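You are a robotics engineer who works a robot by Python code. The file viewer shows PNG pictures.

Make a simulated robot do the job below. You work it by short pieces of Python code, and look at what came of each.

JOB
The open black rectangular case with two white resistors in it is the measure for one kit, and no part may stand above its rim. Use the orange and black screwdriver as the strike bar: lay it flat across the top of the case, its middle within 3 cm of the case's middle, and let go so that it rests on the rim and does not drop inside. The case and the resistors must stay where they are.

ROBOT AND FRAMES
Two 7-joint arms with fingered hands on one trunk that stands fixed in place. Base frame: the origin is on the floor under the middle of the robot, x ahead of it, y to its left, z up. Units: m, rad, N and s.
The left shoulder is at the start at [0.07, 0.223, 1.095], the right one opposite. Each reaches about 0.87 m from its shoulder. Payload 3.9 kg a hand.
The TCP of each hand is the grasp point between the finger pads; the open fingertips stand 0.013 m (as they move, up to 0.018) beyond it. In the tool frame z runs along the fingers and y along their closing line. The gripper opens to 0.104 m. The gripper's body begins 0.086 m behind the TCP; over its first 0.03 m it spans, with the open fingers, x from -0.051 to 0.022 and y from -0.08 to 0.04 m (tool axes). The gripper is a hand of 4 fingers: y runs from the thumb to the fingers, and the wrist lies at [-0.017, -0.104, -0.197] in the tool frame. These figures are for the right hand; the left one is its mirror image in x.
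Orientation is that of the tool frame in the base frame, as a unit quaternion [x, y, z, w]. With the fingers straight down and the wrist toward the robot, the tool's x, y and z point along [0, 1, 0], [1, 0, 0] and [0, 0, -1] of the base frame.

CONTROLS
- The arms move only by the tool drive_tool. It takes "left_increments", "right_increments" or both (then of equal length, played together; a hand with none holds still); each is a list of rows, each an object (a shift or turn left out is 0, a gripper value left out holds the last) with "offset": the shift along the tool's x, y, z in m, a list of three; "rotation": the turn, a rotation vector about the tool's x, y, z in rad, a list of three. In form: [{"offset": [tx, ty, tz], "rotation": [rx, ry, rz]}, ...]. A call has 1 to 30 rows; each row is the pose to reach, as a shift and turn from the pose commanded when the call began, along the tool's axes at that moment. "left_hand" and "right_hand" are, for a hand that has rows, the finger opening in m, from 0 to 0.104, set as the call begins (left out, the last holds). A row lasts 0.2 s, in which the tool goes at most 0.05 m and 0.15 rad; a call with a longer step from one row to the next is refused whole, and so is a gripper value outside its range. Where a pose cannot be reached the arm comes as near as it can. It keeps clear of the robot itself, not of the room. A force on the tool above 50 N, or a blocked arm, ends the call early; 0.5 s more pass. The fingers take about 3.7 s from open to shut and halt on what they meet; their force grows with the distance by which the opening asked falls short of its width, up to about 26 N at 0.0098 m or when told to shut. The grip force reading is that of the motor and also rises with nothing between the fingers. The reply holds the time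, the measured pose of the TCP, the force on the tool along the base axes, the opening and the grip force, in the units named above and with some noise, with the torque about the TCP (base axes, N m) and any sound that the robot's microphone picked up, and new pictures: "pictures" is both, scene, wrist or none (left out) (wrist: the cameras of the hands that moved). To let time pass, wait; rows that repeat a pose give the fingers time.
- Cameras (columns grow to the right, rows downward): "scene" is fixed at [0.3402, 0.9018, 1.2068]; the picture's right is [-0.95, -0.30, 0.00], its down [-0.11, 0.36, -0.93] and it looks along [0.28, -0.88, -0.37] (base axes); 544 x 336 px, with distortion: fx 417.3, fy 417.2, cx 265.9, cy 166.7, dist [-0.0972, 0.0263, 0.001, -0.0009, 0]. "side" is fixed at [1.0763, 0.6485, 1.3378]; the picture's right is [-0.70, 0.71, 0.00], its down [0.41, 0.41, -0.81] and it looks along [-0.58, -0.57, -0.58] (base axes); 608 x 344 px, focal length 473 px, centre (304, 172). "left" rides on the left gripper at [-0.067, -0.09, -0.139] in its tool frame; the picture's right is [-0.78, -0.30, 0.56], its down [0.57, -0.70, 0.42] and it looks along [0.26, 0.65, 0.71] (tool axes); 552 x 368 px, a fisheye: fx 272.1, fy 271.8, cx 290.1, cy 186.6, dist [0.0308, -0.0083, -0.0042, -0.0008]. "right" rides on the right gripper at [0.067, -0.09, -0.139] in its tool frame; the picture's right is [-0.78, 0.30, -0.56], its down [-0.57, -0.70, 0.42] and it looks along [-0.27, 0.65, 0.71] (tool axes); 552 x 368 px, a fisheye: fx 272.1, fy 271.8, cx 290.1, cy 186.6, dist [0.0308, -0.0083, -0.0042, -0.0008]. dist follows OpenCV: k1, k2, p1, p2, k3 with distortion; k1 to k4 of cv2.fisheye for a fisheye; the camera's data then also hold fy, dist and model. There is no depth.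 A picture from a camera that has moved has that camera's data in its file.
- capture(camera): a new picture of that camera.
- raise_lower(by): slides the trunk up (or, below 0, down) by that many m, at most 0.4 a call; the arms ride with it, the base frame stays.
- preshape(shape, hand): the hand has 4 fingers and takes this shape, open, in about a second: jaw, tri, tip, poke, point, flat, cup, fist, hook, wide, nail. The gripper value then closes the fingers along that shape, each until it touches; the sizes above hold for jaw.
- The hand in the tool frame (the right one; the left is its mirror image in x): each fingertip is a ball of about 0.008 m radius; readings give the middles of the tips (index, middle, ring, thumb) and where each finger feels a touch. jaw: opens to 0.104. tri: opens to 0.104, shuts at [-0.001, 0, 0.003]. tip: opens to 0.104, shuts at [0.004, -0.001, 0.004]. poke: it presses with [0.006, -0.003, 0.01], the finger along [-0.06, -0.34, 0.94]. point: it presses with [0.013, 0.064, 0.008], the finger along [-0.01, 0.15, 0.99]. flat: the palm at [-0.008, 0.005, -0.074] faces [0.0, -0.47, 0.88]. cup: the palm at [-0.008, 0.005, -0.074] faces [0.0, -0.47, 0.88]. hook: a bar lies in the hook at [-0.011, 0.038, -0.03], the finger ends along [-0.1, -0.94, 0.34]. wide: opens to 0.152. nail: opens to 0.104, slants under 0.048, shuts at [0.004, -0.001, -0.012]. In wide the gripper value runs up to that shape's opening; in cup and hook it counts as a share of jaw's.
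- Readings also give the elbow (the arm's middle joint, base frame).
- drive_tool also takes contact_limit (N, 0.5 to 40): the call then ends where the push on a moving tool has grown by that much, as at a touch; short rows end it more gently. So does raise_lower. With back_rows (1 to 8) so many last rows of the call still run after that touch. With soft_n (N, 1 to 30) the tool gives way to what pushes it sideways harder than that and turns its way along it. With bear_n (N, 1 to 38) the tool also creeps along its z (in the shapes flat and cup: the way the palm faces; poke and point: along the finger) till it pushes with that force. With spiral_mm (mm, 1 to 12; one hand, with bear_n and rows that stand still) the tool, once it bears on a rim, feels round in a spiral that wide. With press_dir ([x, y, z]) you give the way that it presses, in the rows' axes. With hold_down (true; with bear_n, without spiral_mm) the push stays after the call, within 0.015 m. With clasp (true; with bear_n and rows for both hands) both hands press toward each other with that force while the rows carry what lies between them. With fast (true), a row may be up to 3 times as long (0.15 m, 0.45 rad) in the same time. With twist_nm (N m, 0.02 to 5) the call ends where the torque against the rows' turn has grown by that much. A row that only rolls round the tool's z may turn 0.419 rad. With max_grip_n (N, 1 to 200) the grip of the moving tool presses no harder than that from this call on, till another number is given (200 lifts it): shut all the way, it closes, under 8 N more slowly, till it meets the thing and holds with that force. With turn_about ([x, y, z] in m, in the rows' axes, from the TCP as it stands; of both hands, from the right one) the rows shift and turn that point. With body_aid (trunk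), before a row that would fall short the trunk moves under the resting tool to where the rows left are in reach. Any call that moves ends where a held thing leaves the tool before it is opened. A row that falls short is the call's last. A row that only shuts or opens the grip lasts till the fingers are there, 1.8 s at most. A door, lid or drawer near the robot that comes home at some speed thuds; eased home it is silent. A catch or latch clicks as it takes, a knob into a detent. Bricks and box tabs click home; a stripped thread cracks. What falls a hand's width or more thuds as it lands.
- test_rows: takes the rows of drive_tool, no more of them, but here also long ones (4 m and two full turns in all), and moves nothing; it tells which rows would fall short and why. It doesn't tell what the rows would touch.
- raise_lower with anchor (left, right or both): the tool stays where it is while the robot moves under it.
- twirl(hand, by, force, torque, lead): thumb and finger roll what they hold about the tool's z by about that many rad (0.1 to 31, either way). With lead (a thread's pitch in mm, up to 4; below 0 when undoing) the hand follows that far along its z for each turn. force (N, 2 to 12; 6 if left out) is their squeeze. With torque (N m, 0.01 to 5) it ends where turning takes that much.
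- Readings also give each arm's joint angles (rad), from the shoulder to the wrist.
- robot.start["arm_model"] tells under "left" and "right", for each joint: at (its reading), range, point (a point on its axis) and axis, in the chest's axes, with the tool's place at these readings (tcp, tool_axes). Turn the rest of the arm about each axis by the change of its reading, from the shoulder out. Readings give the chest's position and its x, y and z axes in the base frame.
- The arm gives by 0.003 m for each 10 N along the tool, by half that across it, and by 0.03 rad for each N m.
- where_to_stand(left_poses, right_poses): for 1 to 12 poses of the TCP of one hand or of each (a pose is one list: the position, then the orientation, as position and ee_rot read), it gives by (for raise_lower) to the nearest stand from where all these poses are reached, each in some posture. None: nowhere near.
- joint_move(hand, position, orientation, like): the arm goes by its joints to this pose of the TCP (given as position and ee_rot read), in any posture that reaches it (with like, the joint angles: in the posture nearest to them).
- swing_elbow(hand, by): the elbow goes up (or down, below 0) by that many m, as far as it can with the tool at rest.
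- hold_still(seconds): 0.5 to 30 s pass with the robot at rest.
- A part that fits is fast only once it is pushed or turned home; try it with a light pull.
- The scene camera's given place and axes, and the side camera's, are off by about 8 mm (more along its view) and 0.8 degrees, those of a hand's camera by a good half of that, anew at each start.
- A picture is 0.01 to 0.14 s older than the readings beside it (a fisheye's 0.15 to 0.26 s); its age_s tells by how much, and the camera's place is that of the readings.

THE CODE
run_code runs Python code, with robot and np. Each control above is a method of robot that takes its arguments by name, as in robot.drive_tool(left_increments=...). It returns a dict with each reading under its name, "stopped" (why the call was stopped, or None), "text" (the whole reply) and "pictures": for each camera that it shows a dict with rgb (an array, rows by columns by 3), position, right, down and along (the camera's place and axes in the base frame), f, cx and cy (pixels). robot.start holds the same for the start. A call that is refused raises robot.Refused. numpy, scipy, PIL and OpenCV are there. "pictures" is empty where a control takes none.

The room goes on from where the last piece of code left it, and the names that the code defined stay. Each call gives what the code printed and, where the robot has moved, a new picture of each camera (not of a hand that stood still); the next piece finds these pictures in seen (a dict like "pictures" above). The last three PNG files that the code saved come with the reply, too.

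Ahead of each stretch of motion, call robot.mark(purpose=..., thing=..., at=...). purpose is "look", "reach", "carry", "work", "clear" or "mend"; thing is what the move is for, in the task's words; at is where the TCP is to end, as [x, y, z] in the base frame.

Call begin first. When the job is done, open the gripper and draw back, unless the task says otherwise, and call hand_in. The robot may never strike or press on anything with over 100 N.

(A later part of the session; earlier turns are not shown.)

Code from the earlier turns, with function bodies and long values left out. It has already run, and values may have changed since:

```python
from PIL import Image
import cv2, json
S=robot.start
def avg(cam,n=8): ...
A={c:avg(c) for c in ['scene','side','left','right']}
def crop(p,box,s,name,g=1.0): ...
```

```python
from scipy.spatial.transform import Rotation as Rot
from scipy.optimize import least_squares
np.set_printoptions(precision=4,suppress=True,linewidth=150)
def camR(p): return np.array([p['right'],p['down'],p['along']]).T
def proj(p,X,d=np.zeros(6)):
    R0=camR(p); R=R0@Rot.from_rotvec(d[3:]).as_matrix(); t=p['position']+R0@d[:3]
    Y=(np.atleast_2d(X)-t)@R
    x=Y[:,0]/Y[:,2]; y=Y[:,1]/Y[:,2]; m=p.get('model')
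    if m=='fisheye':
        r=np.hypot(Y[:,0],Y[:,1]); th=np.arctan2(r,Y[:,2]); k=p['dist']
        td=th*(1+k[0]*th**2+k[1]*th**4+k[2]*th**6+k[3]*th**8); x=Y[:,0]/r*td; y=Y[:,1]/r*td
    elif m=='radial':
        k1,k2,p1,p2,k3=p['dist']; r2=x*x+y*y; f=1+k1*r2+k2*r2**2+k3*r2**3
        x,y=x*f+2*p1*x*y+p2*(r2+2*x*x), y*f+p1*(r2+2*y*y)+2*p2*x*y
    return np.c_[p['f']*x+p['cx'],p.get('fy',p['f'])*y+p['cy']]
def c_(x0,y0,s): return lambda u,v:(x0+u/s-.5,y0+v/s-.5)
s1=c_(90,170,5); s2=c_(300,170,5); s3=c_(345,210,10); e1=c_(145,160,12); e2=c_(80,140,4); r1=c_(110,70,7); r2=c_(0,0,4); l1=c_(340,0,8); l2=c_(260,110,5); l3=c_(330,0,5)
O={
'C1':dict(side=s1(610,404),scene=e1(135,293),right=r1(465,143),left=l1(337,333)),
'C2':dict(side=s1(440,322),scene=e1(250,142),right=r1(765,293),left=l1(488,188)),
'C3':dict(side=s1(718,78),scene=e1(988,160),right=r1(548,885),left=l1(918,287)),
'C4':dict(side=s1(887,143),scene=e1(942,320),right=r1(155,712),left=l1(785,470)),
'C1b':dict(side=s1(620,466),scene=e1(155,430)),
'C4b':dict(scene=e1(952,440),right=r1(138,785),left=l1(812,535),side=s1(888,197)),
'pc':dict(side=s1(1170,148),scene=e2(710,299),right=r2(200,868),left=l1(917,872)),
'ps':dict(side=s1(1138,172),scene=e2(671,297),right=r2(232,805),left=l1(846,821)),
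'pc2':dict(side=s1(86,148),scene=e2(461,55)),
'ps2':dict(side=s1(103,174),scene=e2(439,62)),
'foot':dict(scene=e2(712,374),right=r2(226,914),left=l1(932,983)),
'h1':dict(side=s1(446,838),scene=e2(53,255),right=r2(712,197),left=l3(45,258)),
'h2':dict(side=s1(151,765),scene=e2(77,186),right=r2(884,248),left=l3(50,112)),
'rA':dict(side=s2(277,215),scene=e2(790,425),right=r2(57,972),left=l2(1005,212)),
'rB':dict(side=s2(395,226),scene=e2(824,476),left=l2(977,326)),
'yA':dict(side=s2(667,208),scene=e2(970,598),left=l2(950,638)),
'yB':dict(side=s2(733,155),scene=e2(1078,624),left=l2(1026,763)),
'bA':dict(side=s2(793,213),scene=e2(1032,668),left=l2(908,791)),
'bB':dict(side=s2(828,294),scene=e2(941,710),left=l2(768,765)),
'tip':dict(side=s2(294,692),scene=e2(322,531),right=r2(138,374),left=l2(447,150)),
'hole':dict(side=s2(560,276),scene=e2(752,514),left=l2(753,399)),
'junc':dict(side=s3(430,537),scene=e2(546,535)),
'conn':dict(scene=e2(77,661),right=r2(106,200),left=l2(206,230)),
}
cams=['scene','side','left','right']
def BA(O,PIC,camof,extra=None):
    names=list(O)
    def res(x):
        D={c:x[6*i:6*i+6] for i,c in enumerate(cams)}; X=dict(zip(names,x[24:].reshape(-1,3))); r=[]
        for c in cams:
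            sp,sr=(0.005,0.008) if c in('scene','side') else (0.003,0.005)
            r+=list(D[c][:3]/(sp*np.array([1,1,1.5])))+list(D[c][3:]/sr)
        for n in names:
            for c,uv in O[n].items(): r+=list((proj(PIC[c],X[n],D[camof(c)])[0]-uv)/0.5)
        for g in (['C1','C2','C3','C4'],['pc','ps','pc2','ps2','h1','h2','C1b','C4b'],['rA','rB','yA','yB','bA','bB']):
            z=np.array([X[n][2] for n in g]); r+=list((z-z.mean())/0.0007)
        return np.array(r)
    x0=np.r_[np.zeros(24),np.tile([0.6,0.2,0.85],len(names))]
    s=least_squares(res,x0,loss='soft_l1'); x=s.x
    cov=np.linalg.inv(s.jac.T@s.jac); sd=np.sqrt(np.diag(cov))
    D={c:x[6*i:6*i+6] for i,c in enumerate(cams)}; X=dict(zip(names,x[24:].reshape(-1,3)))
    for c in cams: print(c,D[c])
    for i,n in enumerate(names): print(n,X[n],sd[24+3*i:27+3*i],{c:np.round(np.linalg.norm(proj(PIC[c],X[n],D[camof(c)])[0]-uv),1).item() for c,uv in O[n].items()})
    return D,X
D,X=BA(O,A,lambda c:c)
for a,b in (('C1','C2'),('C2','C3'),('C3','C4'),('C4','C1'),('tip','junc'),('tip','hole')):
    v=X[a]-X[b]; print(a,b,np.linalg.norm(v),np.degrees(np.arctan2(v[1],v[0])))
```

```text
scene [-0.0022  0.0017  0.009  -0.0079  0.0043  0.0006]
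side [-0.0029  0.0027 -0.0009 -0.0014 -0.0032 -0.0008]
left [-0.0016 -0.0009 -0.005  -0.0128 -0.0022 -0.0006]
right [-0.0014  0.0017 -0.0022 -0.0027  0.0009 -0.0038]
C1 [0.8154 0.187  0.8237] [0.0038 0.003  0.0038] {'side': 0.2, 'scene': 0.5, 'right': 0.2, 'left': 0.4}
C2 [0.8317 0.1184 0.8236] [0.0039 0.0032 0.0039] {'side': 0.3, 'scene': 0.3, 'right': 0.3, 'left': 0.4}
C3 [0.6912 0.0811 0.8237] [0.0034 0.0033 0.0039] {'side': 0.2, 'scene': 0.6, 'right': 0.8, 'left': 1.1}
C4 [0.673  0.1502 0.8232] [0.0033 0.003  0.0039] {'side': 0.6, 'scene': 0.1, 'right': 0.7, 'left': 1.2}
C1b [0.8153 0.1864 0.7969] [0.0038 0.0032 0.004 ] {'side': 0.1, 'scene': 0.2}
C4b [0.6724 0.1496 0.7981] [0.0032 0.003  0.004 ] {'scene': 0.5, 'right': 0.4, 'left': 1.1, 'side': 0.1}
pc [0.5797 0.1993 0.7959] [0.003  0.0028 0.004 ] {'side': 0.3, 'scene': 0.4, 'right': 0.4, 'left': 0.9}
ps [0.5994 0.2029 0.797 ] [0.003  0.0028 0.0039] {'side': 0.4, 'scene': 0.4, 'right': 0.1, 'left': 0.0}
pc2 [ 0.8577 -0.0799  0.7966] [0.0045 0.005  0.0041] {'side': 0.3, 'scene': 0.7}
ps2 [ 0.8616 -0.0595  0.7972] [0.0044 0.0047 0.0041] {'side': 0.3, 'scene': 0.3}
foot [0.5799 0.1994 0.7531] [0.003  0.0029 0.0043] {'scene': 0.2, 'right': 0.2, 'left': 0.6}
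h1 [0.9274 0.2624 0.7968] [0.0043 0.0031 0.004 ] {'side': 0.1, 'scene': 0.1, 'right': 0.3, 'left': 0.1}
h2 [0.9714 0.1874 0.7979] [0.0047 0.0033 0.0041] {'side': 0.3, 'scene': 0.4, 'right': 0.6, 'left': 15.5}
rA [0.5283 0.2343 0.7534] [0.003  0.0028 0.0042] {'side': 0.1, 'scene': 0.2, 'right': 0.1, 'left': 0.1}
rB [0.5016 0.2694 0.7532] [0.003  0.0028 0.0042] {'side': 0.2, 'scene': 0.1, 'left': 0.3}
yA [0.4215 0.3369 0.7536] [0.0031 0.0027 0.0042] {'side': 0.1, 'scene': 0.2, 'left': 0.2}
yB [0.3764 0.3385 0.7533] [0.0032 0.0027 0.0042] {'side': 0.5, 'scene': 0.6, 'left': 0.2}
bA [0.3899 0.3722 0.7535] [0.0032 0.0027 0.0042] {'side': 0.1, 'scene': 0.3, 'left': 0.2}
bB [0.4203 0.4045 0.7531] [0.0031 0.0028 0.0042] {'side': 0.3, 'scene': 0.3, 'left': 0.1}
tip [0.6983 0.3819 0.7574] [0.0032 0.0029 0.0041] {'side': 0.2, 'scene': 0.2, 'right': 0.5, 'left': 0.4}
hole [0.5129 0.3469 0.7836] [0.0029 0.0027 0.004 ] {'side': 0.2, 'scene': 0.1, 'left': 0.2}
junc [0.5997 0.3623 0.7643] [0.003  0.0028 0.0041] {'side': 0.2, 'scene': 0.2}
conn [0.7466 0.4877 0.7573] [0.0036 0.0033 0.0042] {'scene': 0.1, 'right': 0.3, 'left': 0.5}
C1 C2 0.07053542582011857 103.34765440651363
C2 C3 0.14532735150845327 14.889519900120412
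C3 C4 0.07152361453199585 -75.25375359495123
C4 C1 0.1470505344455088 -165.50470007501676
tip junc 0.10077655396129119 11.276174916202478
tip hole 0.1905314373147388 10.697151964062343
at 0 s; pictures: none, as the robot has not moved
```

```python
ax=(X['tip']-X['junc']); ax/=np.linalg.norm(ax); print(ax)
def rect(p,d,o,ax,s0=-0.12,s1=0.11,w=0.03,res=0.0002):
    cp=p['position']+camR(p)@d[:3]
    n=np.cross(ax,o-cp); n/=np.linalg.norm(n)
    ss=np.arange(s0,s1,res); tt=np.arange(-w,w,res)
    G=o+ss[None,:,None]*ax+tt[:,None,None]*n
    uv=proj(p,G.reshape(-1,3),d).reshape(len(tt),len(ss),2).astype(np.float32)
    im=cv2.remap(p['rgb'],uv[...,0],uv[...,1],cv2.INTER_CUBIC)
    for s in np.arange(s0,s1,0.01):
        for t in np.arange(-w,w,0.005):
            cv2.circle(im,(int(round((s-s0)/res)),int(round((t+w)/res))),2 if abs(t)<1e-6 else 1,(0,255,255),-1)
        cv2.putText(im,str(int(round(s*1000))),(int((s-s0)/res)-10,12),0,0.4,(255,255,255))
    return im
Image.fromarray(np.vstack([rect(A[c],D[c],X['junc'],ax) for c in ('scene','side','left')])).save('a.png')
def Rtool(h,pitch=0,roll=0):
    h=np.radians(h); y=np.array([np.cos(h),np.sin(h),0]); z=np.array([0,0,-1.]); R=np.c_[np.cross(y,z),y,z]
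    return Rot.from_matrix(R)*Rot.from_rotvec([np.radians(roll),0,0])*Rot.from_rotvec([0,np.radians(pitch),0])
g=np.array([0.545,0.352,0.770]); pl=np.array([0.708,0.122,0.84])
print(robot.where_to_stand(left_poses=[list(g)+list(Rtool(-79).as_quat()),list(pl)+list(Rtool(-75.3).as_quat())])['text'])
print(robot.where_to_stand(right_poses=[list(g)+list(Rtool(101).as_quat()),list(pl)+list(Rtool(104.7).as_quat())])['text'])
def rel(p0,R0,p,R): return dict(offset=list(map(float,R0.inv().apply(np.array(p)-p0))),rotation=list(map(float,(R0.inv()*R).as_rotvec())))
p0=np.array(S['left_position']); R0=Rot.from_quat(S['left_ee_rot'])
up=np.array([0,0,1.])
rows=[rel(p0,R0,*a) for a in [(g+.08*up,Rtool(-79)),(g,Rtool(-79)),(g+.11*up,Rtool(-79)),(pl+.04*up,Rtool(-75.3)),(pl,Rtool(-75.3)),(pl+.08*up,Rtool(-75.3))]]
print(robot.test_rows(left_increments=rows)['text'])
```

```text
[ 0.9784  0.1951 -0.0691]
by: None
by: None
every row is in reach
left fingertips at the last pose, as now bent (base frame): [[0.71, 0.062, 0.917], [0.733, 0.067, 0.916], [0.756, 0.073, 0.92], [0.691, 0.18, 0.919]]
at 0 s; pictures: scene, side, a.png
```

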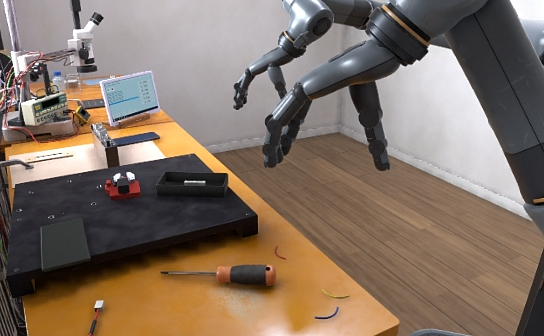

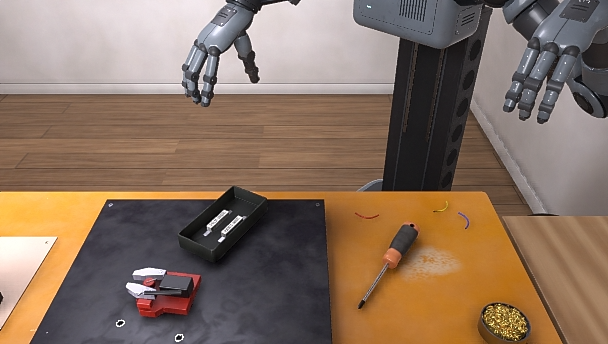

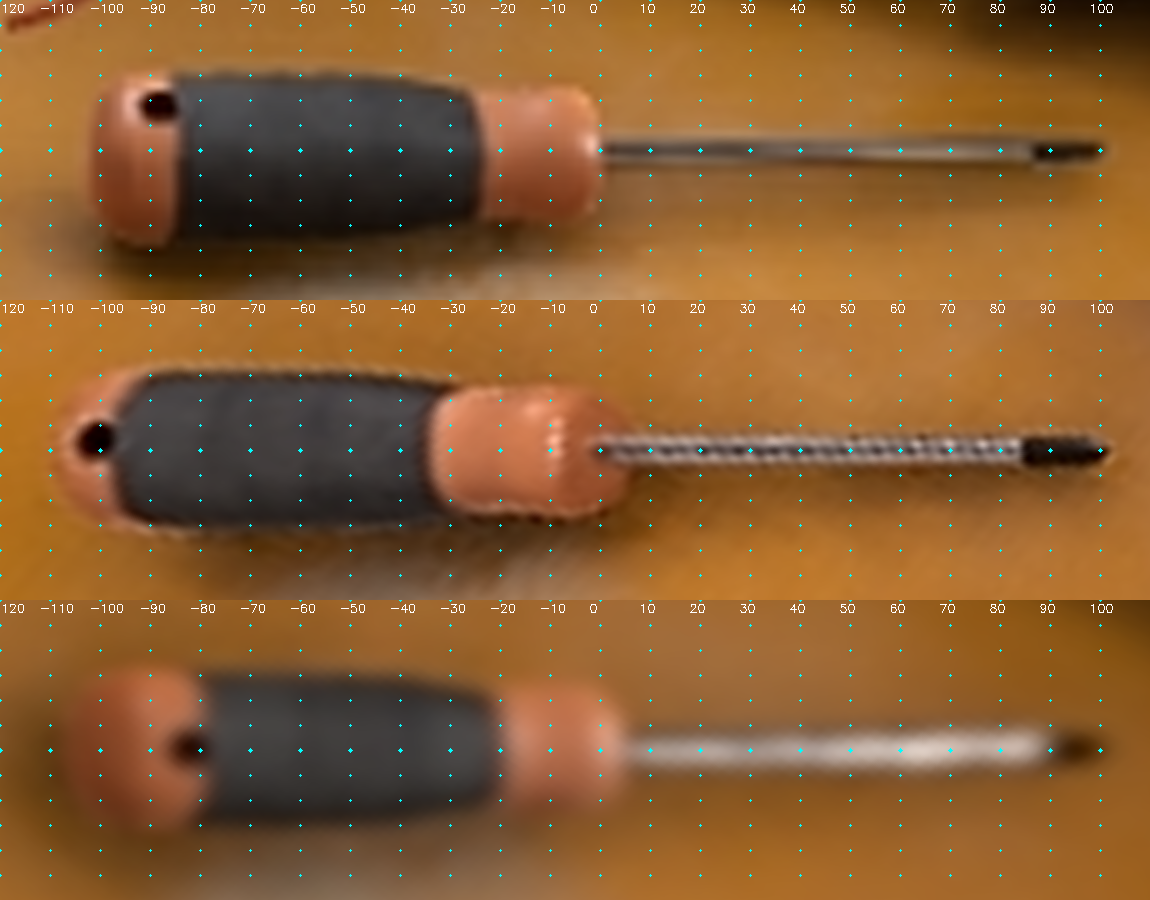

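```python
for nm,p_,R_ in [('g',g,Rtool(-79)),('pl',pl,Rtool(-75.3))]:
    print(nm,robot.where_to_stand(left_poses=[[float(v) for v in list(p_)+list(R_.as_quat())]])['text'])
print(Rtool(-79,-3.6).as_matrix())
for pit in (-3.6,0,1.7):
  for ex in (0,0.01,0.02,0.04):
    q=pl+[ex,0,0]
    rows=[rel(p0,R0,*a) for a in [(g+.08*up,Rtool(-79,pit)),(g,Rtool(-79,pit)),(g+.11*up,Rtool(-79,pit)),(q+.04*up,Rtool(-75.3,pit-1.7)),(q,Rtool(-75.3,pit-1.7)),(q+.06*up,Rtool(-75.3,pit-1.7))]]
    print(pit,ex,robot.test_rows(left_increments=rows)['text'].split('left fingertips')[0])
M=S['arm_model']['left']
pt=np.array(M['point']); print(np.linalg.norm(pt[1]-pt[3]),np.linalg.norm(pt[5]-pt[3]))
def FK(q):
    R=Rot.identity(); t=np.zeros(3); out=[]
    for i in range(7):
        out.append(R.apply(pt[i])+t)
        Ri=Rot.from_rotvec(np.array(M['axis'][i])*(q[i]-M['at'][i])); t=t+R.apply(pt[i]-Ri.apply(pt[i])); R=R*Ri
    return R.apply(M['tcp'])+t, R*Rot.from_matrix(np.array(M['tool_axes']).T), np.array(out)
ch=np.array(S['chest position']); rg=np.array(M['range'])
def IK(p,R,q0):
    f=lambda q:np.r_[FK(q)[0]+ch-p,0.3*(FK(q)[1]*R.inv()).as_rotvec(),0.002*(q-q0)]
    s=least_squares(f,q0,bounds=(rg[:,0],rg[:,1])); return s.x,np.linalg.norm(s.fun[:6])
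q=np.array(M['at'])
for p_,R_ in [(g+.08*up,Rtool(-79)),(g,Rtool(-79)),(pl+.04*up,Rtool(-75.3,-1.7)),(pl,Rtool(-75.3,-1.7))]:
    q,e=IK(p_,R_,q); print(q,e,FK(q)[2][3]+ch,FK(q)[2][5]+ch)
```

```text
g by: -0.1
pl by: None
[[ 0.9797  0.1908 -0.0616]
 [ 0.1904 -0.9816 -0.012 ]
 [-0.0628  0.     -0.998 ]]
-3.6 0 every row is in reach

-3.6 0.01 every row is in reach

-3.6 0.02 left hand would fall short: row 5 (row 5: the arm is stretched; short by 0.011 m and 0.0 rad; another posture of the arm reaches the last pose; with body_aid the robot looks for a place from which the rows are in reach)

-3.6 0.04 left hand would fall short: row 4, 5, 6 (row 4: the arm is stretched; short by 0.032 m and 0.0 rad; no clear posture reaches the last pose from here; it does with the tool turned by [0.14, -0.506, 0.0] rad about the base axes; with body_aid the robot looks for a place from which the rows are in reach)

0 0 every row is in reach

0 0.01 every row is in reach

0 0.02 every row is in reach

0 0.04 left hand would fall short: row 4, 5, 6 (row 4: the arm is stretched; short by 0.012 m and 0.0 rad; no clear posture reaches the last pose from here; it does with the tool turned by [0.14, -0.506, 0.0] rad about the base axes; with body_aid the robot looks for a place from which the rows are in reach)

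1.7 0 every row is in reach

1.7 0.01 every row is in reach

1.7 0.02 every row is in reach

1.7 0.04 left hand would fall short: row 5, 6 (row 5: the arm is stretched; short by 0.04 m and 0.0 rad; no clear posture reaches the last pose from here; it does with the tool turned by [0.07, -0.262, 0.0] rad about the base axes; with body_aid the robot looks for a place from which the rows are in reach)

0.29065424476515045 0.352500751772248
[ 0.4468  0.7071  0.1559  1.6136  1.3562 -1.8835 -1.0484] 4.317054651334802e-05 [0.218  0.4027 0.917 ] [0.5414 0.4577 1.0466]
[ 0.3717  0.6582  0.0936  1.5287  1.2824 -1.756  -1.1851] 4.103669137352665e-06 [0.2017 0.3934 0.8972] [0.5414 0.4577 0.9666]
[ 1.1058  0.3388 -0.2027  0.9136  1.097  -1.5913 -0.9182] 5.092449813751599e-05 [0.3585 0.2556 1.0083] [0.7032 0.2287 1.076 ]
[ 1.0684  0.3194 -0.2193  0.871   1.0878 -1.5297 -0.9708] 3.113267962413006e-06 [0.3541 0.253  0.9962] [0.7032 0.2287 1.036 ]
at 0 s; pictures: scene, side
```

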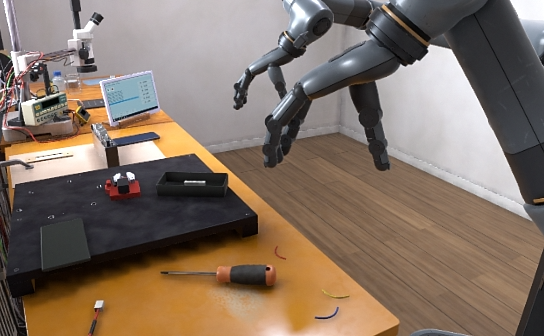

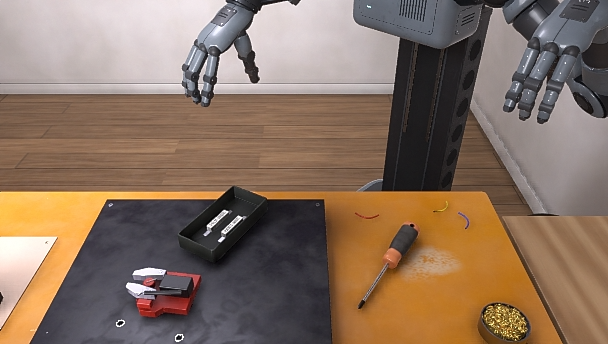

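```python
from scipy.spatial.transform import Slerp
def show(r):
    print('stopped',r['stopped']); print('\n'.join(l for l in r['text'].split('\n') if not l.startswith('right_')))
def bez(pts,u):
    pts=[np.array(p,float) for p in pts]
    while len(pts)>1: pts=[a*(1-u)+b*u for a,b in zip(pts,pts[1:])]
    return pts[0]
def path(pc,Rc,pts,R1,n,rend=1.0):
    sl=Slerp([0,1],Rot.concatenate([Rc,R1])); rows=[]
    for i in range(1,n+1):
        u=.5-.5*np.cos(np.pi*i/n); w=.5-.5*np.cos(np.pi*min(1,i/n/rend))
        rows.append(rel(pc,Rc,bez([pc]+list(pts),u),sl(w)))
    return rows
hd=np.radians(11.3); ua=np.array([np.cos(hd),np.sin(hd),-0.062]); ua/=np.linalg.norm(ua)
gc=X['junc']-0.055*ua; print(gc)
Rg=Rtool(11.3-90,1.0)
pre=gc+[0,0,0.055]
robot.mark(purpose='reach',thing='orange and black screwdriver',at=[float(v) for v in gc+[0,0,0.005]])
r=robot.preshape(shape='tri',hand='left'); show(r)
pc=np.array(r['left_position']); Rc=Rot.from_quat(r['left_ee_rot'])
rows=path(pc,Rc,[pre+[0,0,0.08],pre],Rg,16)
t=robot.test_rows(left_increments=rows)['text']; print(t)
if 'every row' in t:
    r=robot.drive_tool(left_increments=rows,left_hand=0.062); show(r); pc,Rc=pre,Rg
```

```text
[0.5459 0.3515 0.7677]
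stopped None
clock: 0.9
left_position: [0.4103, 0.4474, 1.0327]
left_ee_rot: [0.707, 0.707, 0.0, 0.0]
left_contact_force: [0.0, 0.5, 0.3]
left_wrist_torque: [-0.01, -0.04, 0.01]
left_gripper_width: 0.1038
left_grasp_force: 0.1
left_shape: tri
left_fingertips: [[-0.012, 0.0588, 0.003], [0.0097, 0.0595, 0.0043], [0.0305, -0.0082, -0.0485], [0.0003, -0.0599, 0.0006]]
left_joint angles: [0.019, 0.953, 0.744, 2.314, 1.204, -1.906, 0.286]
left_elbow: [0.0953, 0.4686, 0.9429]
trunk travel left (down, up): [-0.548, 0.392]
chest position: [-0.0012, 0.0004, 1.0948]
chest axes: [[1.0, 0.0, -0.0001], [0.0, 1.0, -0.0001], [0.0001, 0.0001, 1.0]]
every row is in reach
left fingertips at the last pose, as now bent (base frame): [[0.545, 0.291, 0.819], [0.567, 0.295, 0.819], [0.572, 0.365, 0.872], [0.533, 0.41, 0.821]]
stopped None
clock: 4.4
left_position: [0.5448, 0.3521, 0.8235]
left_ee_rot: [0.995, 0.097, 0.009, -0.001]
left_contact_force: [-0.4, -0.9, -0.4]
left_wrist_torque: [0.02, 0.02, 0.0]
left_gripper_width: 0.0627
left_grasp_force: 0.0
left_shape: tri
left_fingertips: [[-0.0099, 0.039, 0.0035], [0.0107, 0.038, 0.0039], [0.03, -0.0072, -0.0539], [0.0001, -0.0387, 0.0029]]
left_joint angles: [0.38, 0.934, -0.045, 1.625, 1.564, -1.623, -1.066]
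left_elbow: [0.1897, 0.4462, 0.9497]
left joints allow a turn about the tool's z of: [2.269, -2.618]
trunk travel left (down, up): [-0.548, 0.392]
chest position: [-0.0002, 0.0004, 1.0938]
chest axes: [[1.0, 0.0, -0.0002], [0.0, 1.0, -0.0002], [0.0002, 0.0002, 1.0]]
at 4 s; pictures: scene, left, side
```

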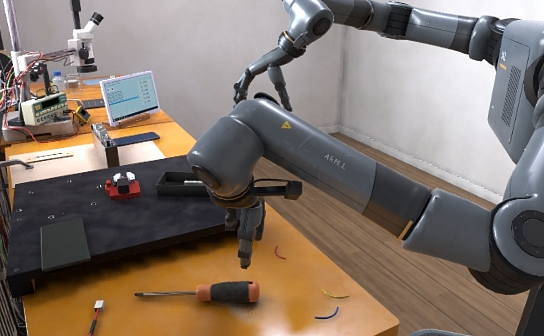

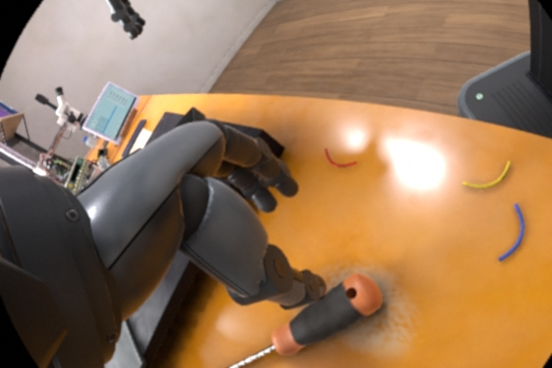

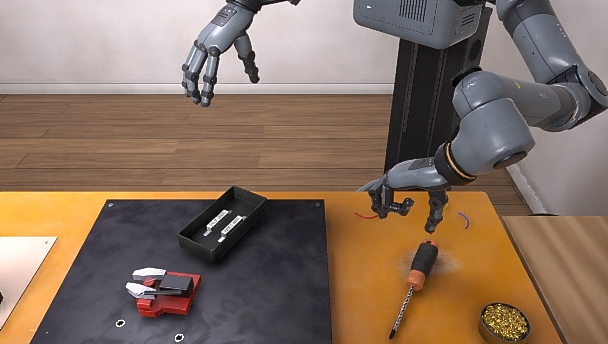

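```python
B={c:avg(c) for c in cams}
crop(B['side'],(370,225,460,344),9,'a.png',0.8)
crop(B['scene'],(120,240,290,320),8,'b.png',0.8)
crop(B['left'],(210,130,540,368),4,'c.png',0.8)
for c in ('side','scene'):
    print(c,np.abs(B[c]['rgb'].astype(float)-seen[c]['rgb']).mean(2).max())
print('case diff',np.abs(B['side']['rgb'][180:270,170:275].astype(float)-A['side']['rgb'][180:270,170:275]).mean(2).max(), np.abs(B['right']['rgb'][80:210,120:230].astype(float)-A['right']['rgb'][80:210,120:230]).mean(2).max())
print(robot.capture(camera='side')['text'])
```

```text
side 3.3333333333333335
scene 3.3333333333333335
case diff 11.666666666666666 28.666666666666668
taken
at 4 s; pictures: a.png, b.png, c.png
```

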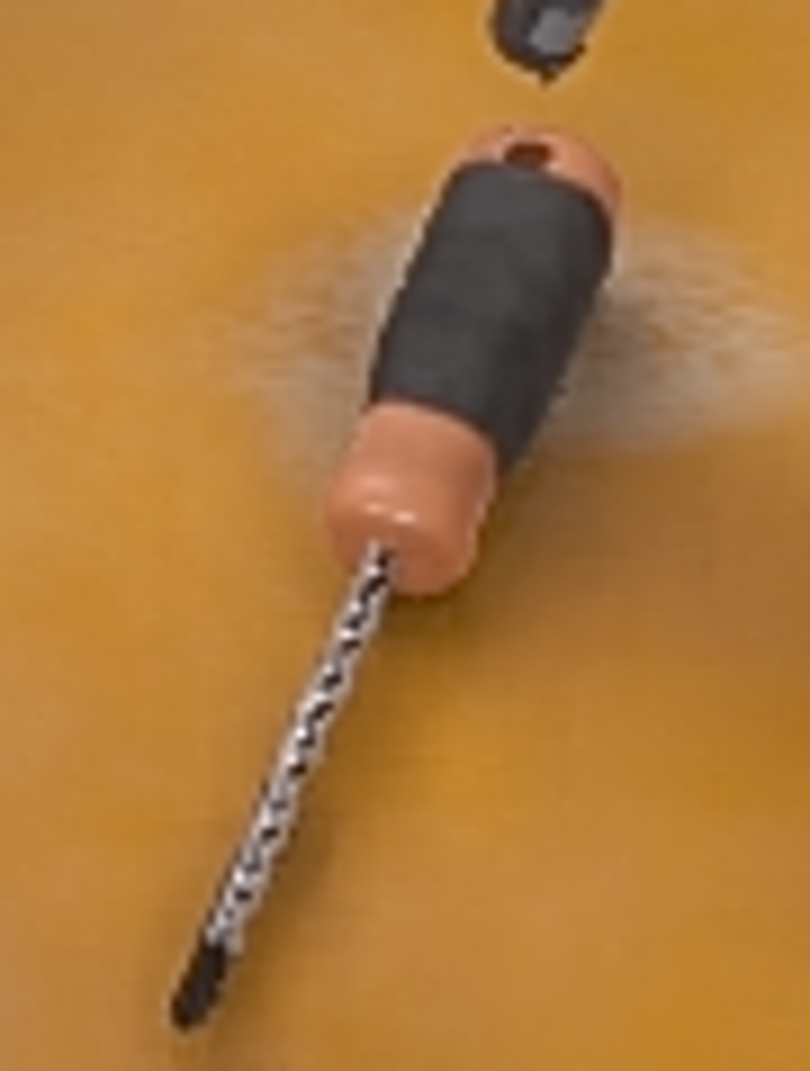

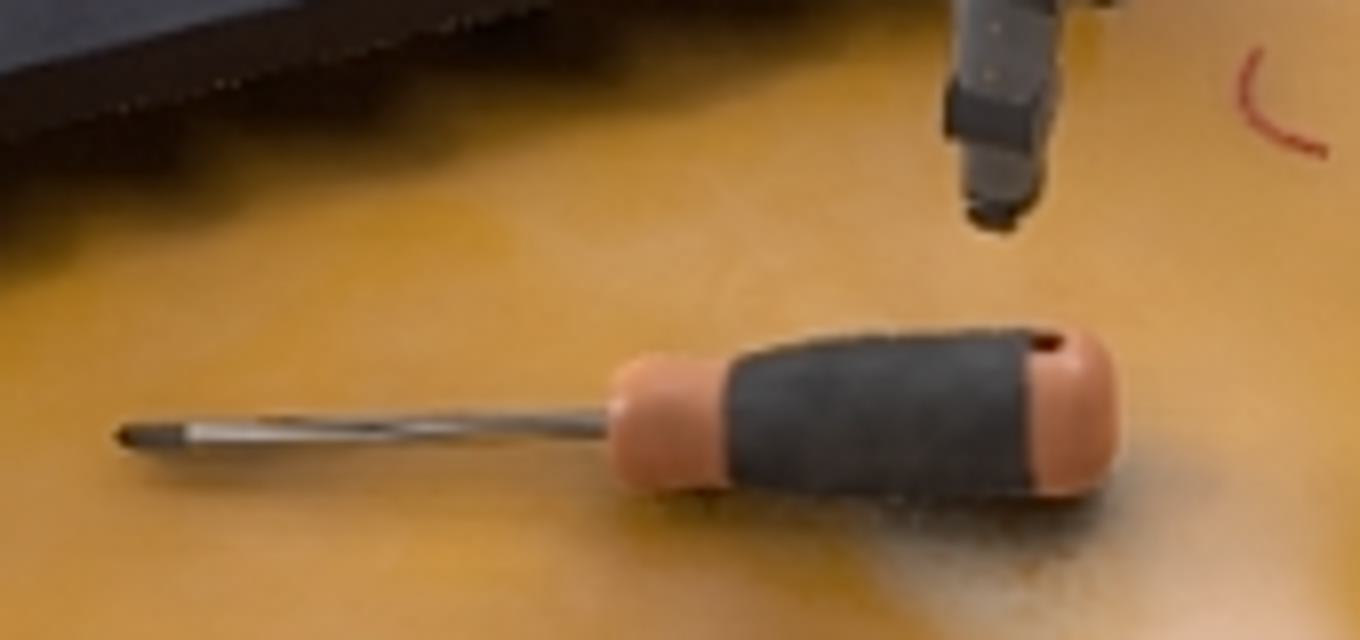

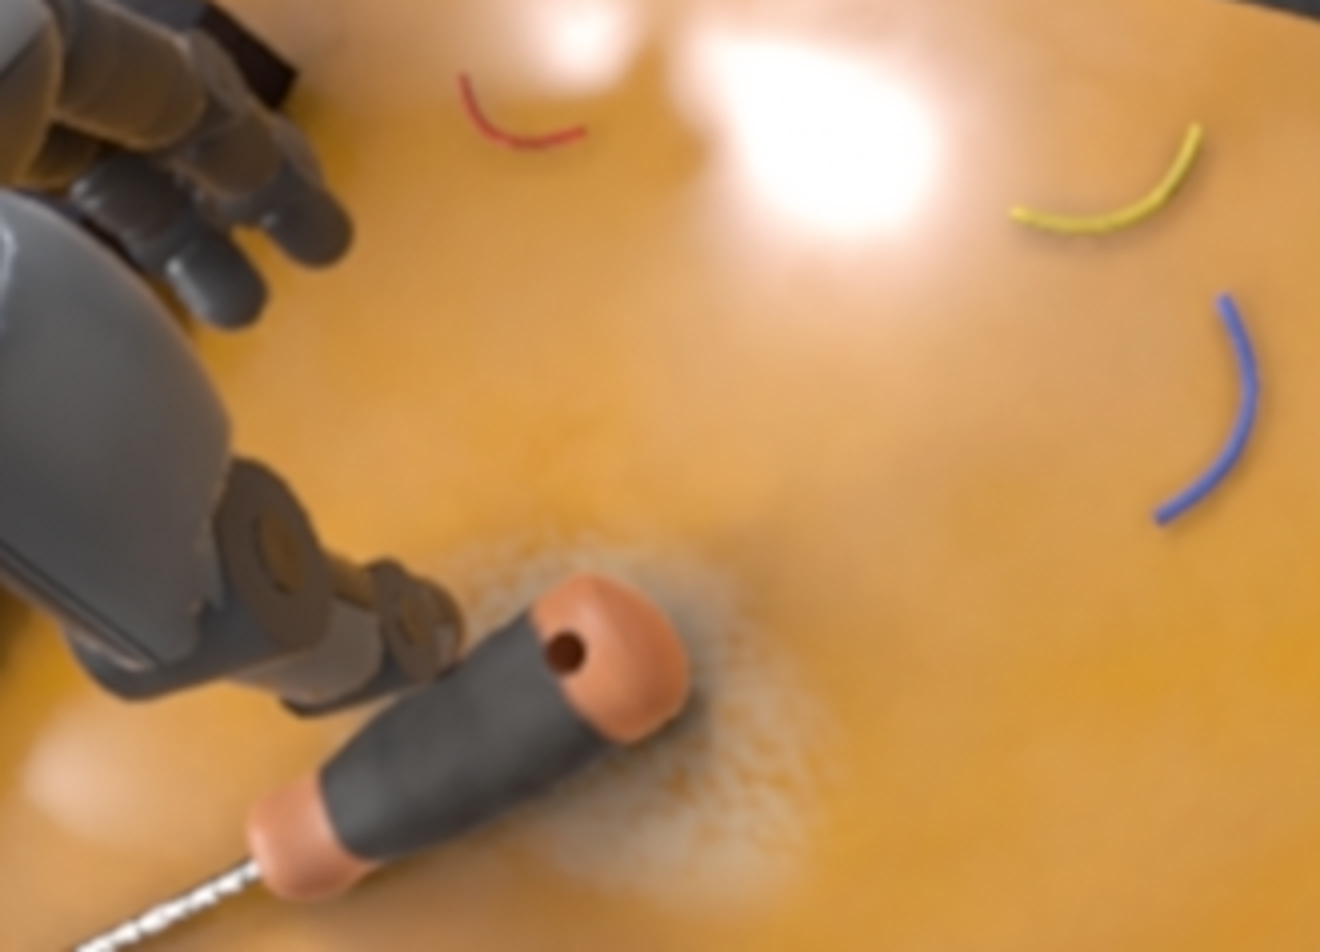

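```python
sa=c_(370,225,9); sb=c_(120,240,8); lc=c_(210,130,4)
O['h2'].pop('left',None)
for n,uv in dict(rA=(463,75),rB=(586,131),yA=(1011,212),yB=(1197,123),bA=(1223,295),bB=(1156,520),foot=(298,72)).items(): O[n]['left1']=lc(*uv)
O['tip2']=dict(side=sa(182,1028),scene=sb(113,436))
O['junc2']=dict(side=sa(383,545),scene=sb(611,423))
O['hole2']=dict(side=sa(527,155),scene=sb(1045,341),left1=lc(566,653))
PIC=dict(A); PIC['left1']=B['left']
D,X=BA(O,PIC,lambda c:c.rstrip('0123456789'))
v=X['tip2']-X['junc2']; print(np.linalg.norm(v),np.degrees(np.arctan2(v[1],v[0])),v[2]/np.linalg.norm(v))
ax=v/np.linalg.norm(v)
Image.fromarray(np.vstack([rect(B[c],D[c],X['junc2'],ax) for c in ('scene','side','left')])).save('a.png')
def tips(r): return np.array(r['left_position'])+Rot.from_quat(r['left_ee_rot']).apply(r['left_fingertips'])
def over(p,d,box,s,name,balls=(),lines=(),g=0.8):
    a=(255*(p['rgb']/255.)**g).astype(np.uint8)
    im=Image.fromarray(a).crop(box); im=np.array(im.resize((im.width*s,im.height*s),Image.BICUBIC))
    T=lambda P_:((proj(p,P_,d)+.5-box[:2])*s)
    for c,rad in balls:
        w=c-p['position']; w/=np.linalg.norm(w); e1_=np.cross(w,[0.1,0.2,1]); e1_/=np.linalg.norm(e1_); e2_=np.cross(w,e1_)
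        th=np.linspace(0,2*np.pi,40)[:,None]
        cv2.polylines(im,[T(c+rad*(np.cos(th)*e1_+np.sin(th)*e2_)).round().astype(np.int32)],False,(0,255,0),1)
    for a_,b_ in lines:
        cv2.polylines(im,[T(np.linspace(a_,b_,20)).round().astype(np.int32)],False,(0,255,255),1)
    Image.fromarray(im).save(name)
bl=[(t_,0.008) for t_ in tips(r)]
over(B['side'],D['side'],(360,170,460,250),10,'b.png',bl)
over(B['left'],D['left'],(210,130,400,368),4,'c.png',bl)
```

```text
scene [-0.0046  0.0037  0.0065 -0.0063  0.0079 -0.001 ]
side [-0.0011  0.0046 -0.0031  0.0001 -0.0065  0.0017]
left [-0.0009 -0.0021 -0.0072 -0.0164 -0.0023  0.    ]
right [ 0.0002  0.0034 -0.0016 -0.0033  0.0004 -0.0047]
C1 [0.8161 0.1853 0.8218] [0.0024 0.0018 0.0034] {'side': 0.2, 'scene': 0.4, 'right': 0.2, 'left': 0.3}
C2 [0.8324 0.1163 0.8218] [0.0026 0.0021 0.0035] {'side': 0.2, 'scene': 0.3, 'right': 0.3, 'left': 0.3}
C3 [0.6913 0.0786 0.822 ] [0.0021 0.002  0.0035] {'side': 0.2, 'scene': 0.6, 'right': 0.7, 'left': 1.4}
C4 [0.6731 0.1482 0.8214] [0.0018 0.0017 0.0034] {'side': 0.7, 'scene': 0.1, 'right': 0.7, 'left': 0.9}
C1b [0.816  0.1845 0.7947] [0.0025 0.002  0.0036] {'side': 0.2, 'scene': 0.2}
C4b [0.6725 0.1475 0.796 ] [0.0018 0.0016 0.0036] {'scene': 0.5, 'right': 0.4, 'left': 1.1, 'side': 0.2}
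pc [0.5794 0.1976 0.7938] [0.0013 0.0013 0.0035] {'side': 0.3, 'scene': 0.4, 'right': 0.4, 'left': 0.6}
ps [0.5993 0.2011 0.7949] [0.0014 0.0013 0.0035] {'side': 0.3, 'scene': 0.4, 'right': 0.2, 'left': 0.3}
pc2 [ 0.8585 -0.0848  0.7943] [0.0032 0.0039 0.0037] {'side': 0.3, 'scene': 0.7}
ps2 [ 0.8625 -0.0641  0.795 ] [0.0031 0.0036 0.0036] {'side': 0.3, 'scene': 0.3}
foot [0.579  0.1972 0.7514] [0.0013 0.0013 0.0036] {'scene': 0.4, 'right': 0.1, 'left': 1.0, 'left1': 0.8}
h1 [0.9287 0.2611 0.7946] [0.003  0.002  0.0036] {'side': 0.1, 'scene': 0.0, 'right': 0.3, 'left': 0.2}
h2 [0.9726 0.1851 0.7952] [0.0033 0.0024 0.0036] {'side': 0.4, 'scene': 0.3, 'right': 0.8}
rA [0.5276 0.2323 0.7511] [0.001  0.0011 0.0035] {'side': 0.3, 'scene': 0.2, 'right': 0.2, 'left': 0.4, 'left1': 0.7}
rB [0.5009 0.2675 0.7506] [0.0009 0.001  0.0035] {'side': 0.4, 'scene': 0.3, 'left': 0.2, 'left1': 0.2}
yA [0.4208 0.3355 0.7508] [0.0008 0.0008 0.0035] {'side': 0.2, 'scene': 0.2, 'left': 0.2, 'left1': 0.1}
yB [0.3753 0.3371 0.7505] [0.0009 0.0008 0.0035] {'side': 0.3, 'scene': 0.6, 'left': 0.2, 'left1': 0.0}
bA [0.3894 0.3713 0.7506] [0.0009 0.0008 0.0035] {'side': 0.1, 'scene': 0.4, 'left': 0.5, 'left1': 0.3}
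bB [0.4203 0.404  0.7502] [0.001  0.0008 0.0035] {'side': 0.1, 'scene': 0.7, 'left': 0.5, 'left1': 0.4}
tip [0.6987 0.3813 0.7549] [0.0018 0.0013 0.0036] {'side': 0.3, 'scene': 0.2, 'right': 0.4, 'left': 0.3}
hole [0.5127 0.3459 0.7812] [0.001  0.0009 0.0035] {'side': 0.1, 'scene': 0.1, 'left': 0.1}
junc [0.5998 0.3616 0.762 ] [0.0014 0.0013 0.0036] {'side': 0.2, 'scene': 0.2}
conn [0.7471 0.4877 0.7548] [0.0023 0.0017 0.0038] {'scene': 0.1, 'right': 0.2, 'left': 0.5}
tip2 [0.7089 0.4475 0.7554] [0.0019 0.0015 0.0036] {'side': 0.0, 'scene': 0.1}
junc2 [0.6107 0.4172 0.7617] [0.0016 0.0013 0.0037] {'side': 0.6, 'scene': 0.5}
hole2 [0.5279 0.3917 0.7818] [0.0011 0.0011 0.0034] {'side': 1.3, 'scene': 0.4, 'left1': 0.3}
0.10299545977309622 17.165855871797216 -0.06122461636015
at 4 s; pictures: a.png, b.png, c.png
```

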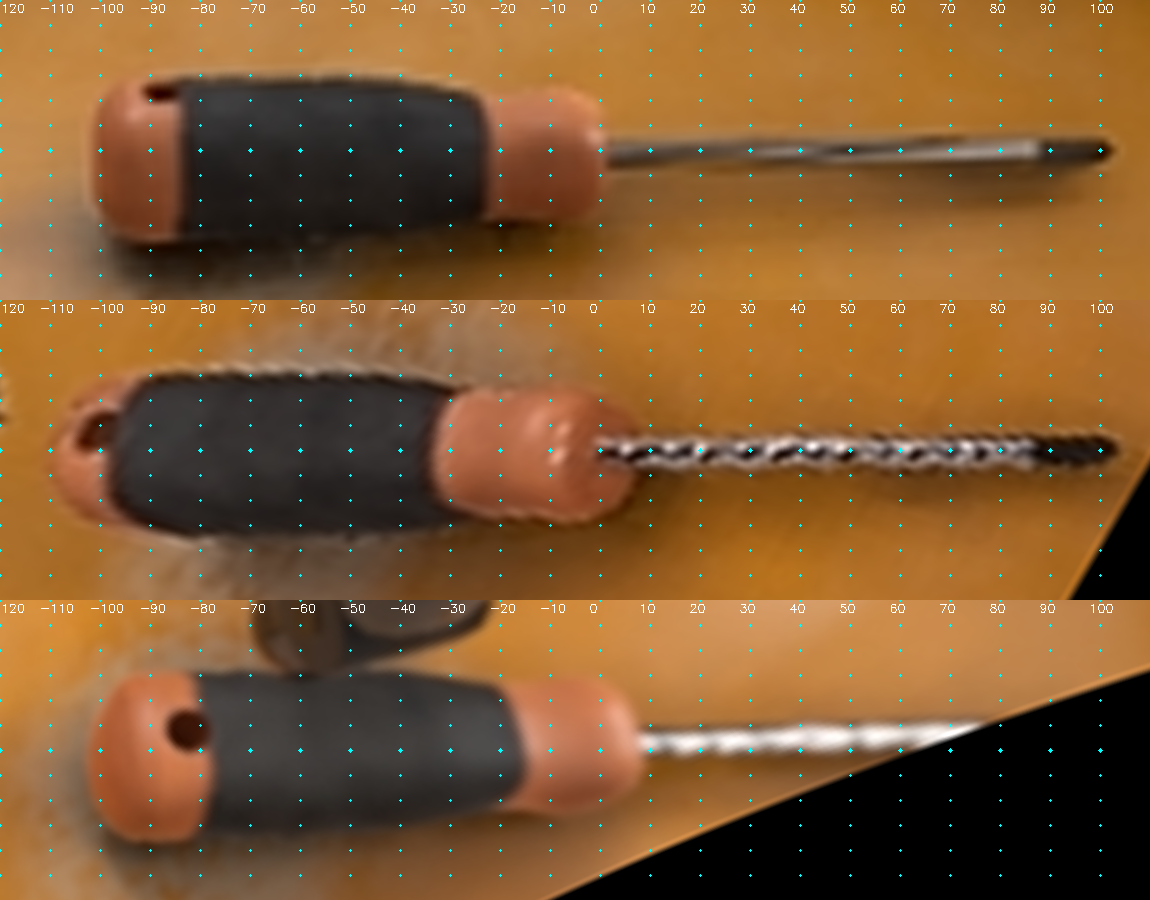

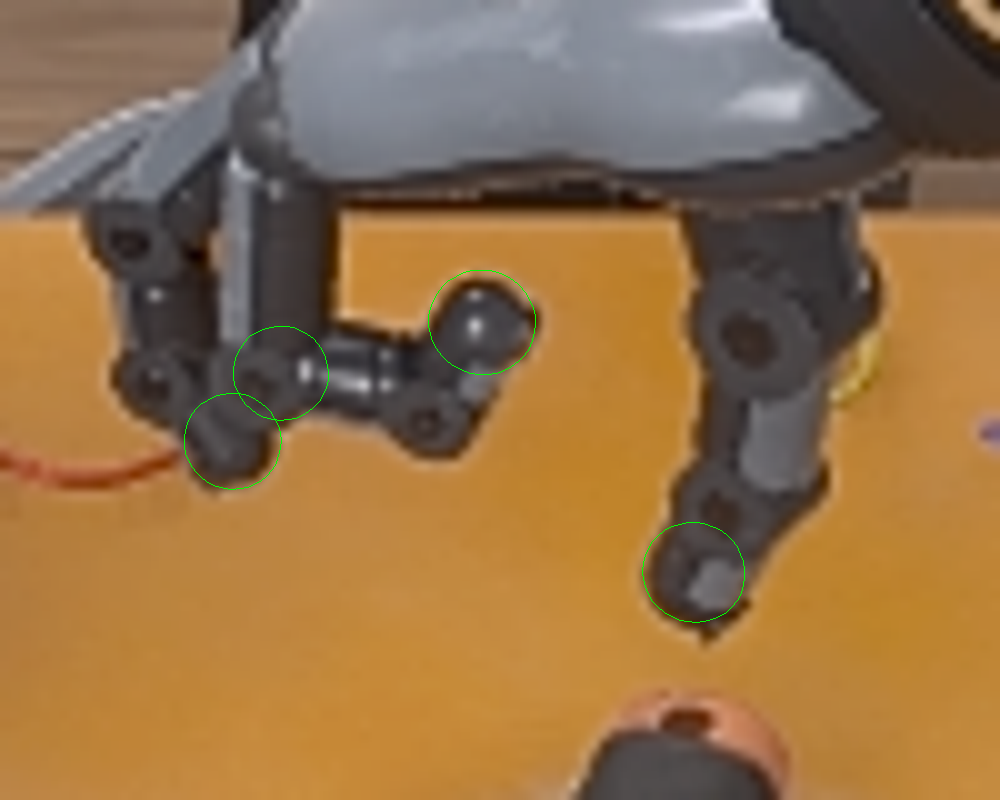

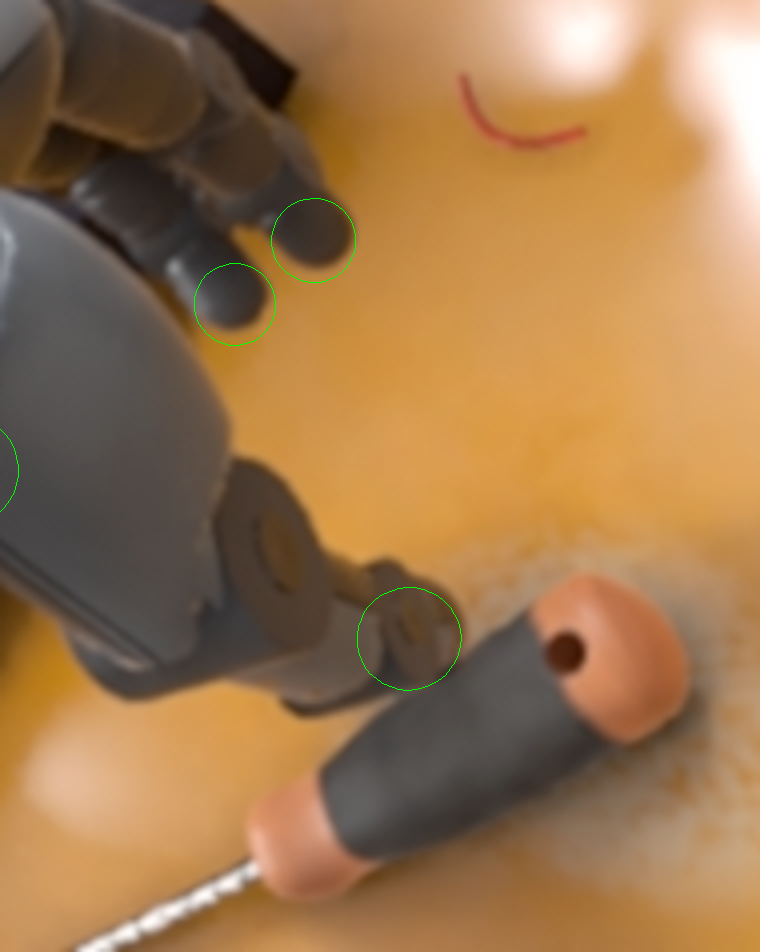

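```python
tp=tips(r); f1=c_(360,170,10)
K=[('side',tp[2],f1(487,323)),('side',tp[1],f1(228,440)),('side',tp[3],f1(697,575)),('left1',tp[0],lc(316,232)),('left1',tp[1],lc(232,293)),('scene',tp[3],sb(1000,187))]
t0=tips(S); K+=[('scene',t0[3],e2(1208,94))]
def BA(O,PIC,K,quiet=False):
    names=list(O); camof=lambda c:c.rstrip('0123456789')
    def res(x):
        D={c:x[6*i:6*i+6] for i,c in enumerate(cams)}; X=dict(zip(names,x[24:].reshape(-1,3))); r=[]
        for c in cams:
            sp,sr=(0.005,0.008) if c in('scene','side') else (0.003,0.006)
            r+=list(D[c][:3]/(sp*np.array([1,1,1.5])))+list(D[c][3:]/sr)
        for n in names:
            for c,uv in O[n].items(): r+=list((proj(PIC[c],X[n],D[camof(c)])[0]-uv)/0.5)
        for c,P_,uv in K: r+=list((proj(PIC[c],P_,D[camof(c)])[0]-uv)/(1.5 if c.startswith('left') else 0.8))
        for g in (['C1','C2','C3','C4'],['pc','ps','pc2','ps2','h1','h2','C1b','C4b'],['rA','rB','yA','yB','bA','bB']):
            z=np.array([X[n][2] for n in g]); r+=list((z-z.mean())/0.0007)
        return np.array(r)
    x0=np.r_[np.zeros(24),np.tile([0.6,0.3,0.78],len(names))]
    s=least_squares(res,x0,loss='soft_l1'); x=s.x
    return {c:x[6*i:6*i+6] for i,c in enumerate(cams)}, dict(zip(names,x[24:].reshape(-1,3)))
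D,X=BA(O,PIC,K)
print(D)
for n in ['C1','C2','C3','C4','pc','foot','rA','bB','tip2','junc2','hole2']: print(n,X[n])
for c,P_,uv in K: print(c,proj(PIC[c],P_,D[c.rstrip('1')])[0]-uv)
v=X['tip2']-X['junc2']; print(np.linalg.norm(v),np.degrees(np.arctan2(v[1],v[0])),v[2]/np.linalg.norm(v))
hd=np.radians(16.4); ua=np.array([np.cos(hd),np.sin(hd),-0.055]); ua/=np.linalg.norm(ua)
J=X['tip2']-0.1015*ua; print(J)
Image.fromarray(np.vstack([rect(B[c],D[c],J,ua) for c in ('scene','side','left')])).save('a.png')
```

```text
{'scene': array([-0.0061,  0.0007,  0.0052, -0.0084,  0.0088, -0.0023]), 'side': array([-0.0019,  0.0053, -0.0038,  0.0014, -0.0058,  0.0009]), 'left': array([-0.0013, -0.0017, -0.0075, -0.0153, -0.0031, -0.002 ]), 'right': array([ 0.0007,  0.0022, -0.0021, -0.0031,  0.0004, -0.0051])}
C1 [0.8168 0.1859 0.8228]
C2 [0.8332 0.1168 0.8228]
C3 [0.692  0.0791 0.8229]
C4 [0.6738 0.1486 0.8224]
pc [0.58   0.1979 0.7949]
foot [0.5795 0.1976 0.7524]
rA [0.5281 0.2327 0.7522]
bB [0.4208 0.404  0.7513]
tip2 [0.7098 0.4479 0.7566]
junc2 [0.6115 0.4175 0.7629]
hole2 [0.5281 0.3919 0.7827]
side [-0.4578  0.0711]
side [0.4665 0.2731]
side [-0.3607 -0.099 ]
left1 [0.1396 1.7103]
left1 [1.4277 2.4388]
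scene [ 0.0608 -1.7353]
scene [-0.4627 -0.9612]
0.10305743815692726 17.19727195989959 -0.06134478726750331
[0.6125 0.4193 0.7622]
at 4 s; pictures: a.png
```

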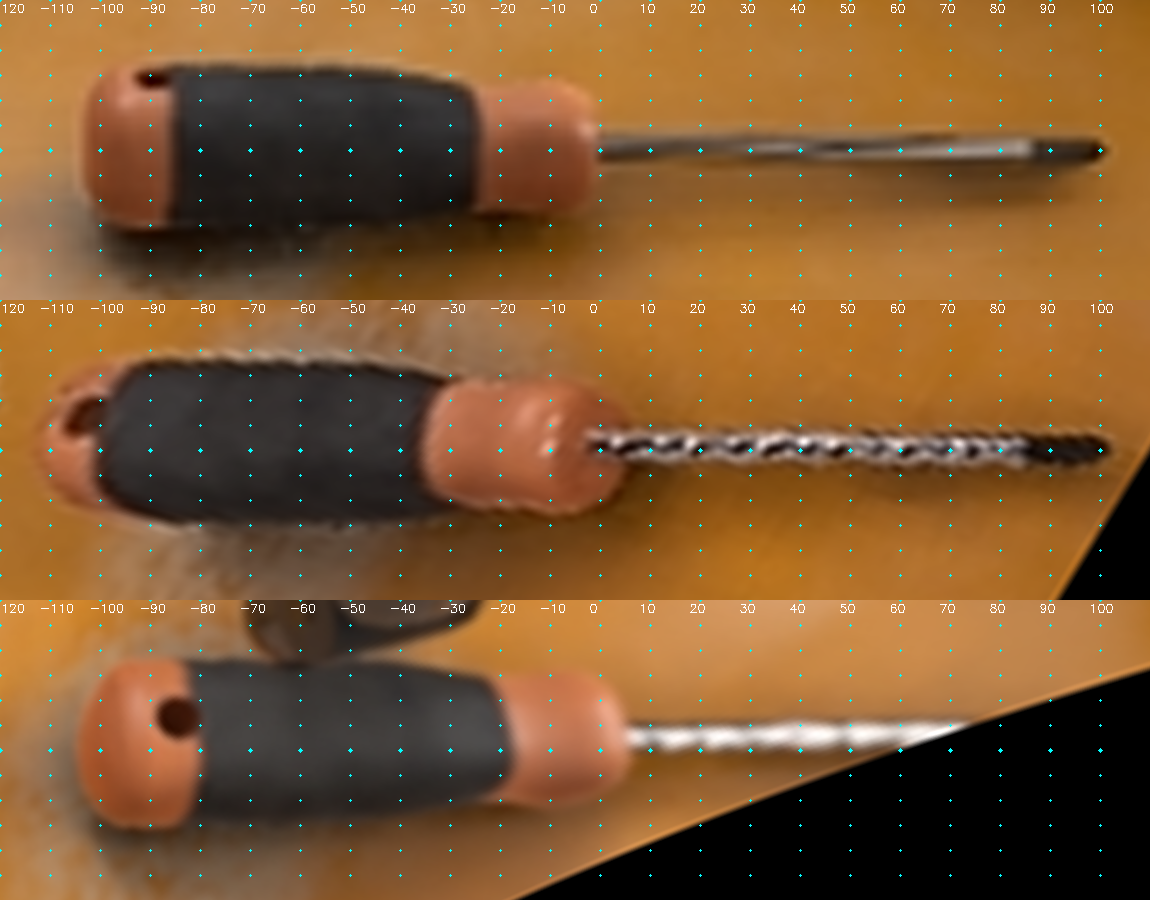

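```python
hd=np.radians(16.7); ua=np.array([np.cos(hd),np.sin(hd),-0.057]); ua/=np.linalg.norm(ua)
J=np.array([0.612,0.4178,0.7625]); gc=J-0.056*ua; gp=gc+[0,0,0.0025]; Rg=Rtool(16.7-90,1.0)
top=np.r_[gp[:2],pc[2]]
rows=path(pc,Rc,[top,top-[0,0,0.008],gp],Rg,11,rend=0.7)
ft=np.array(r['left_fingertips']); cl=[]
for w in rows:
    T=pc+Rc.apply(w['offset'])+(Rc*Rot.from_rotvec(w['rotation'])).apply(ft)
    cl.append((np.linalg.norm(np.cross(T-J,ua),axis=1)-0.024).min())
print(np.array(cl),gp)
assert min(cl)>0.01
robot.mark(purpose='reach',thing='orange and black screwdriver',at=[float(v) for v in gp])
r=robot.drive_tool(left_increments=rows); show(r); pc,Rc=gp,Rg
C={c:avg(c,4) for c in cams}
bl=[(t_,0.008) for t_ in tips(r)]; ln=[(J-0.103*ua,J+0.101*ua)]
over(C['side'],D['side'],(370,215,480,344),8,'a.png',bl,ln)
over(C['scene'],D['scene'],(120,240,290,330),7,'b.png',bl,ln)
over(C['left'],D['left'],(180,130,400,368),4,'c.png',bl,ln)
```

```text
[0.029  0.029  0.0302 0.0317 0.032  0.0296 0.0249 0.0192 0.0153 0.0141 0.014 ] [0.5584 0.4017 0.7682]
stopped None
clock: 7.1
left_position: [0.5565, 0.4019, 0.7674]
left_ee_rot: [0.989, 0.145, 0.011, 0.0]
left_contact_force: [0.1, 0.1, 0.6]
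left_wrist_torque: [0.02, -0.05, 0.0]
left_gripper_width: 0.0627
left_grasp_force: 0.0
left_shape: tri
left_fingertips: [[-0.0099, 0.039, 0.0035], [0.0107, 0.038, 0.0039], [0.03, -0.0072, -0.0539], [0.0001, -0.0387, 0.0029]]
left_joint angles: [0.375, 0.906, -0.058, 1.419, 1.51, -1.545, -1.199]
left_elbow: [0.1955, 0.442, 0.9443]
left joints allow a turn about the tool's z of: [2.094, -4.712]
trunk travel left (down, up): [-0.548, 0.392]
chest position: [-0.0001, 0.0003, 1.0938]
chest axes: [[1.0, 0.0, -0.0003], [0.0, 1.0, -0.0001], [0.0003, 0.0001, 1.0]]
at 7 s; pictures: scene, left, side, a.png, b.png, c.png
```

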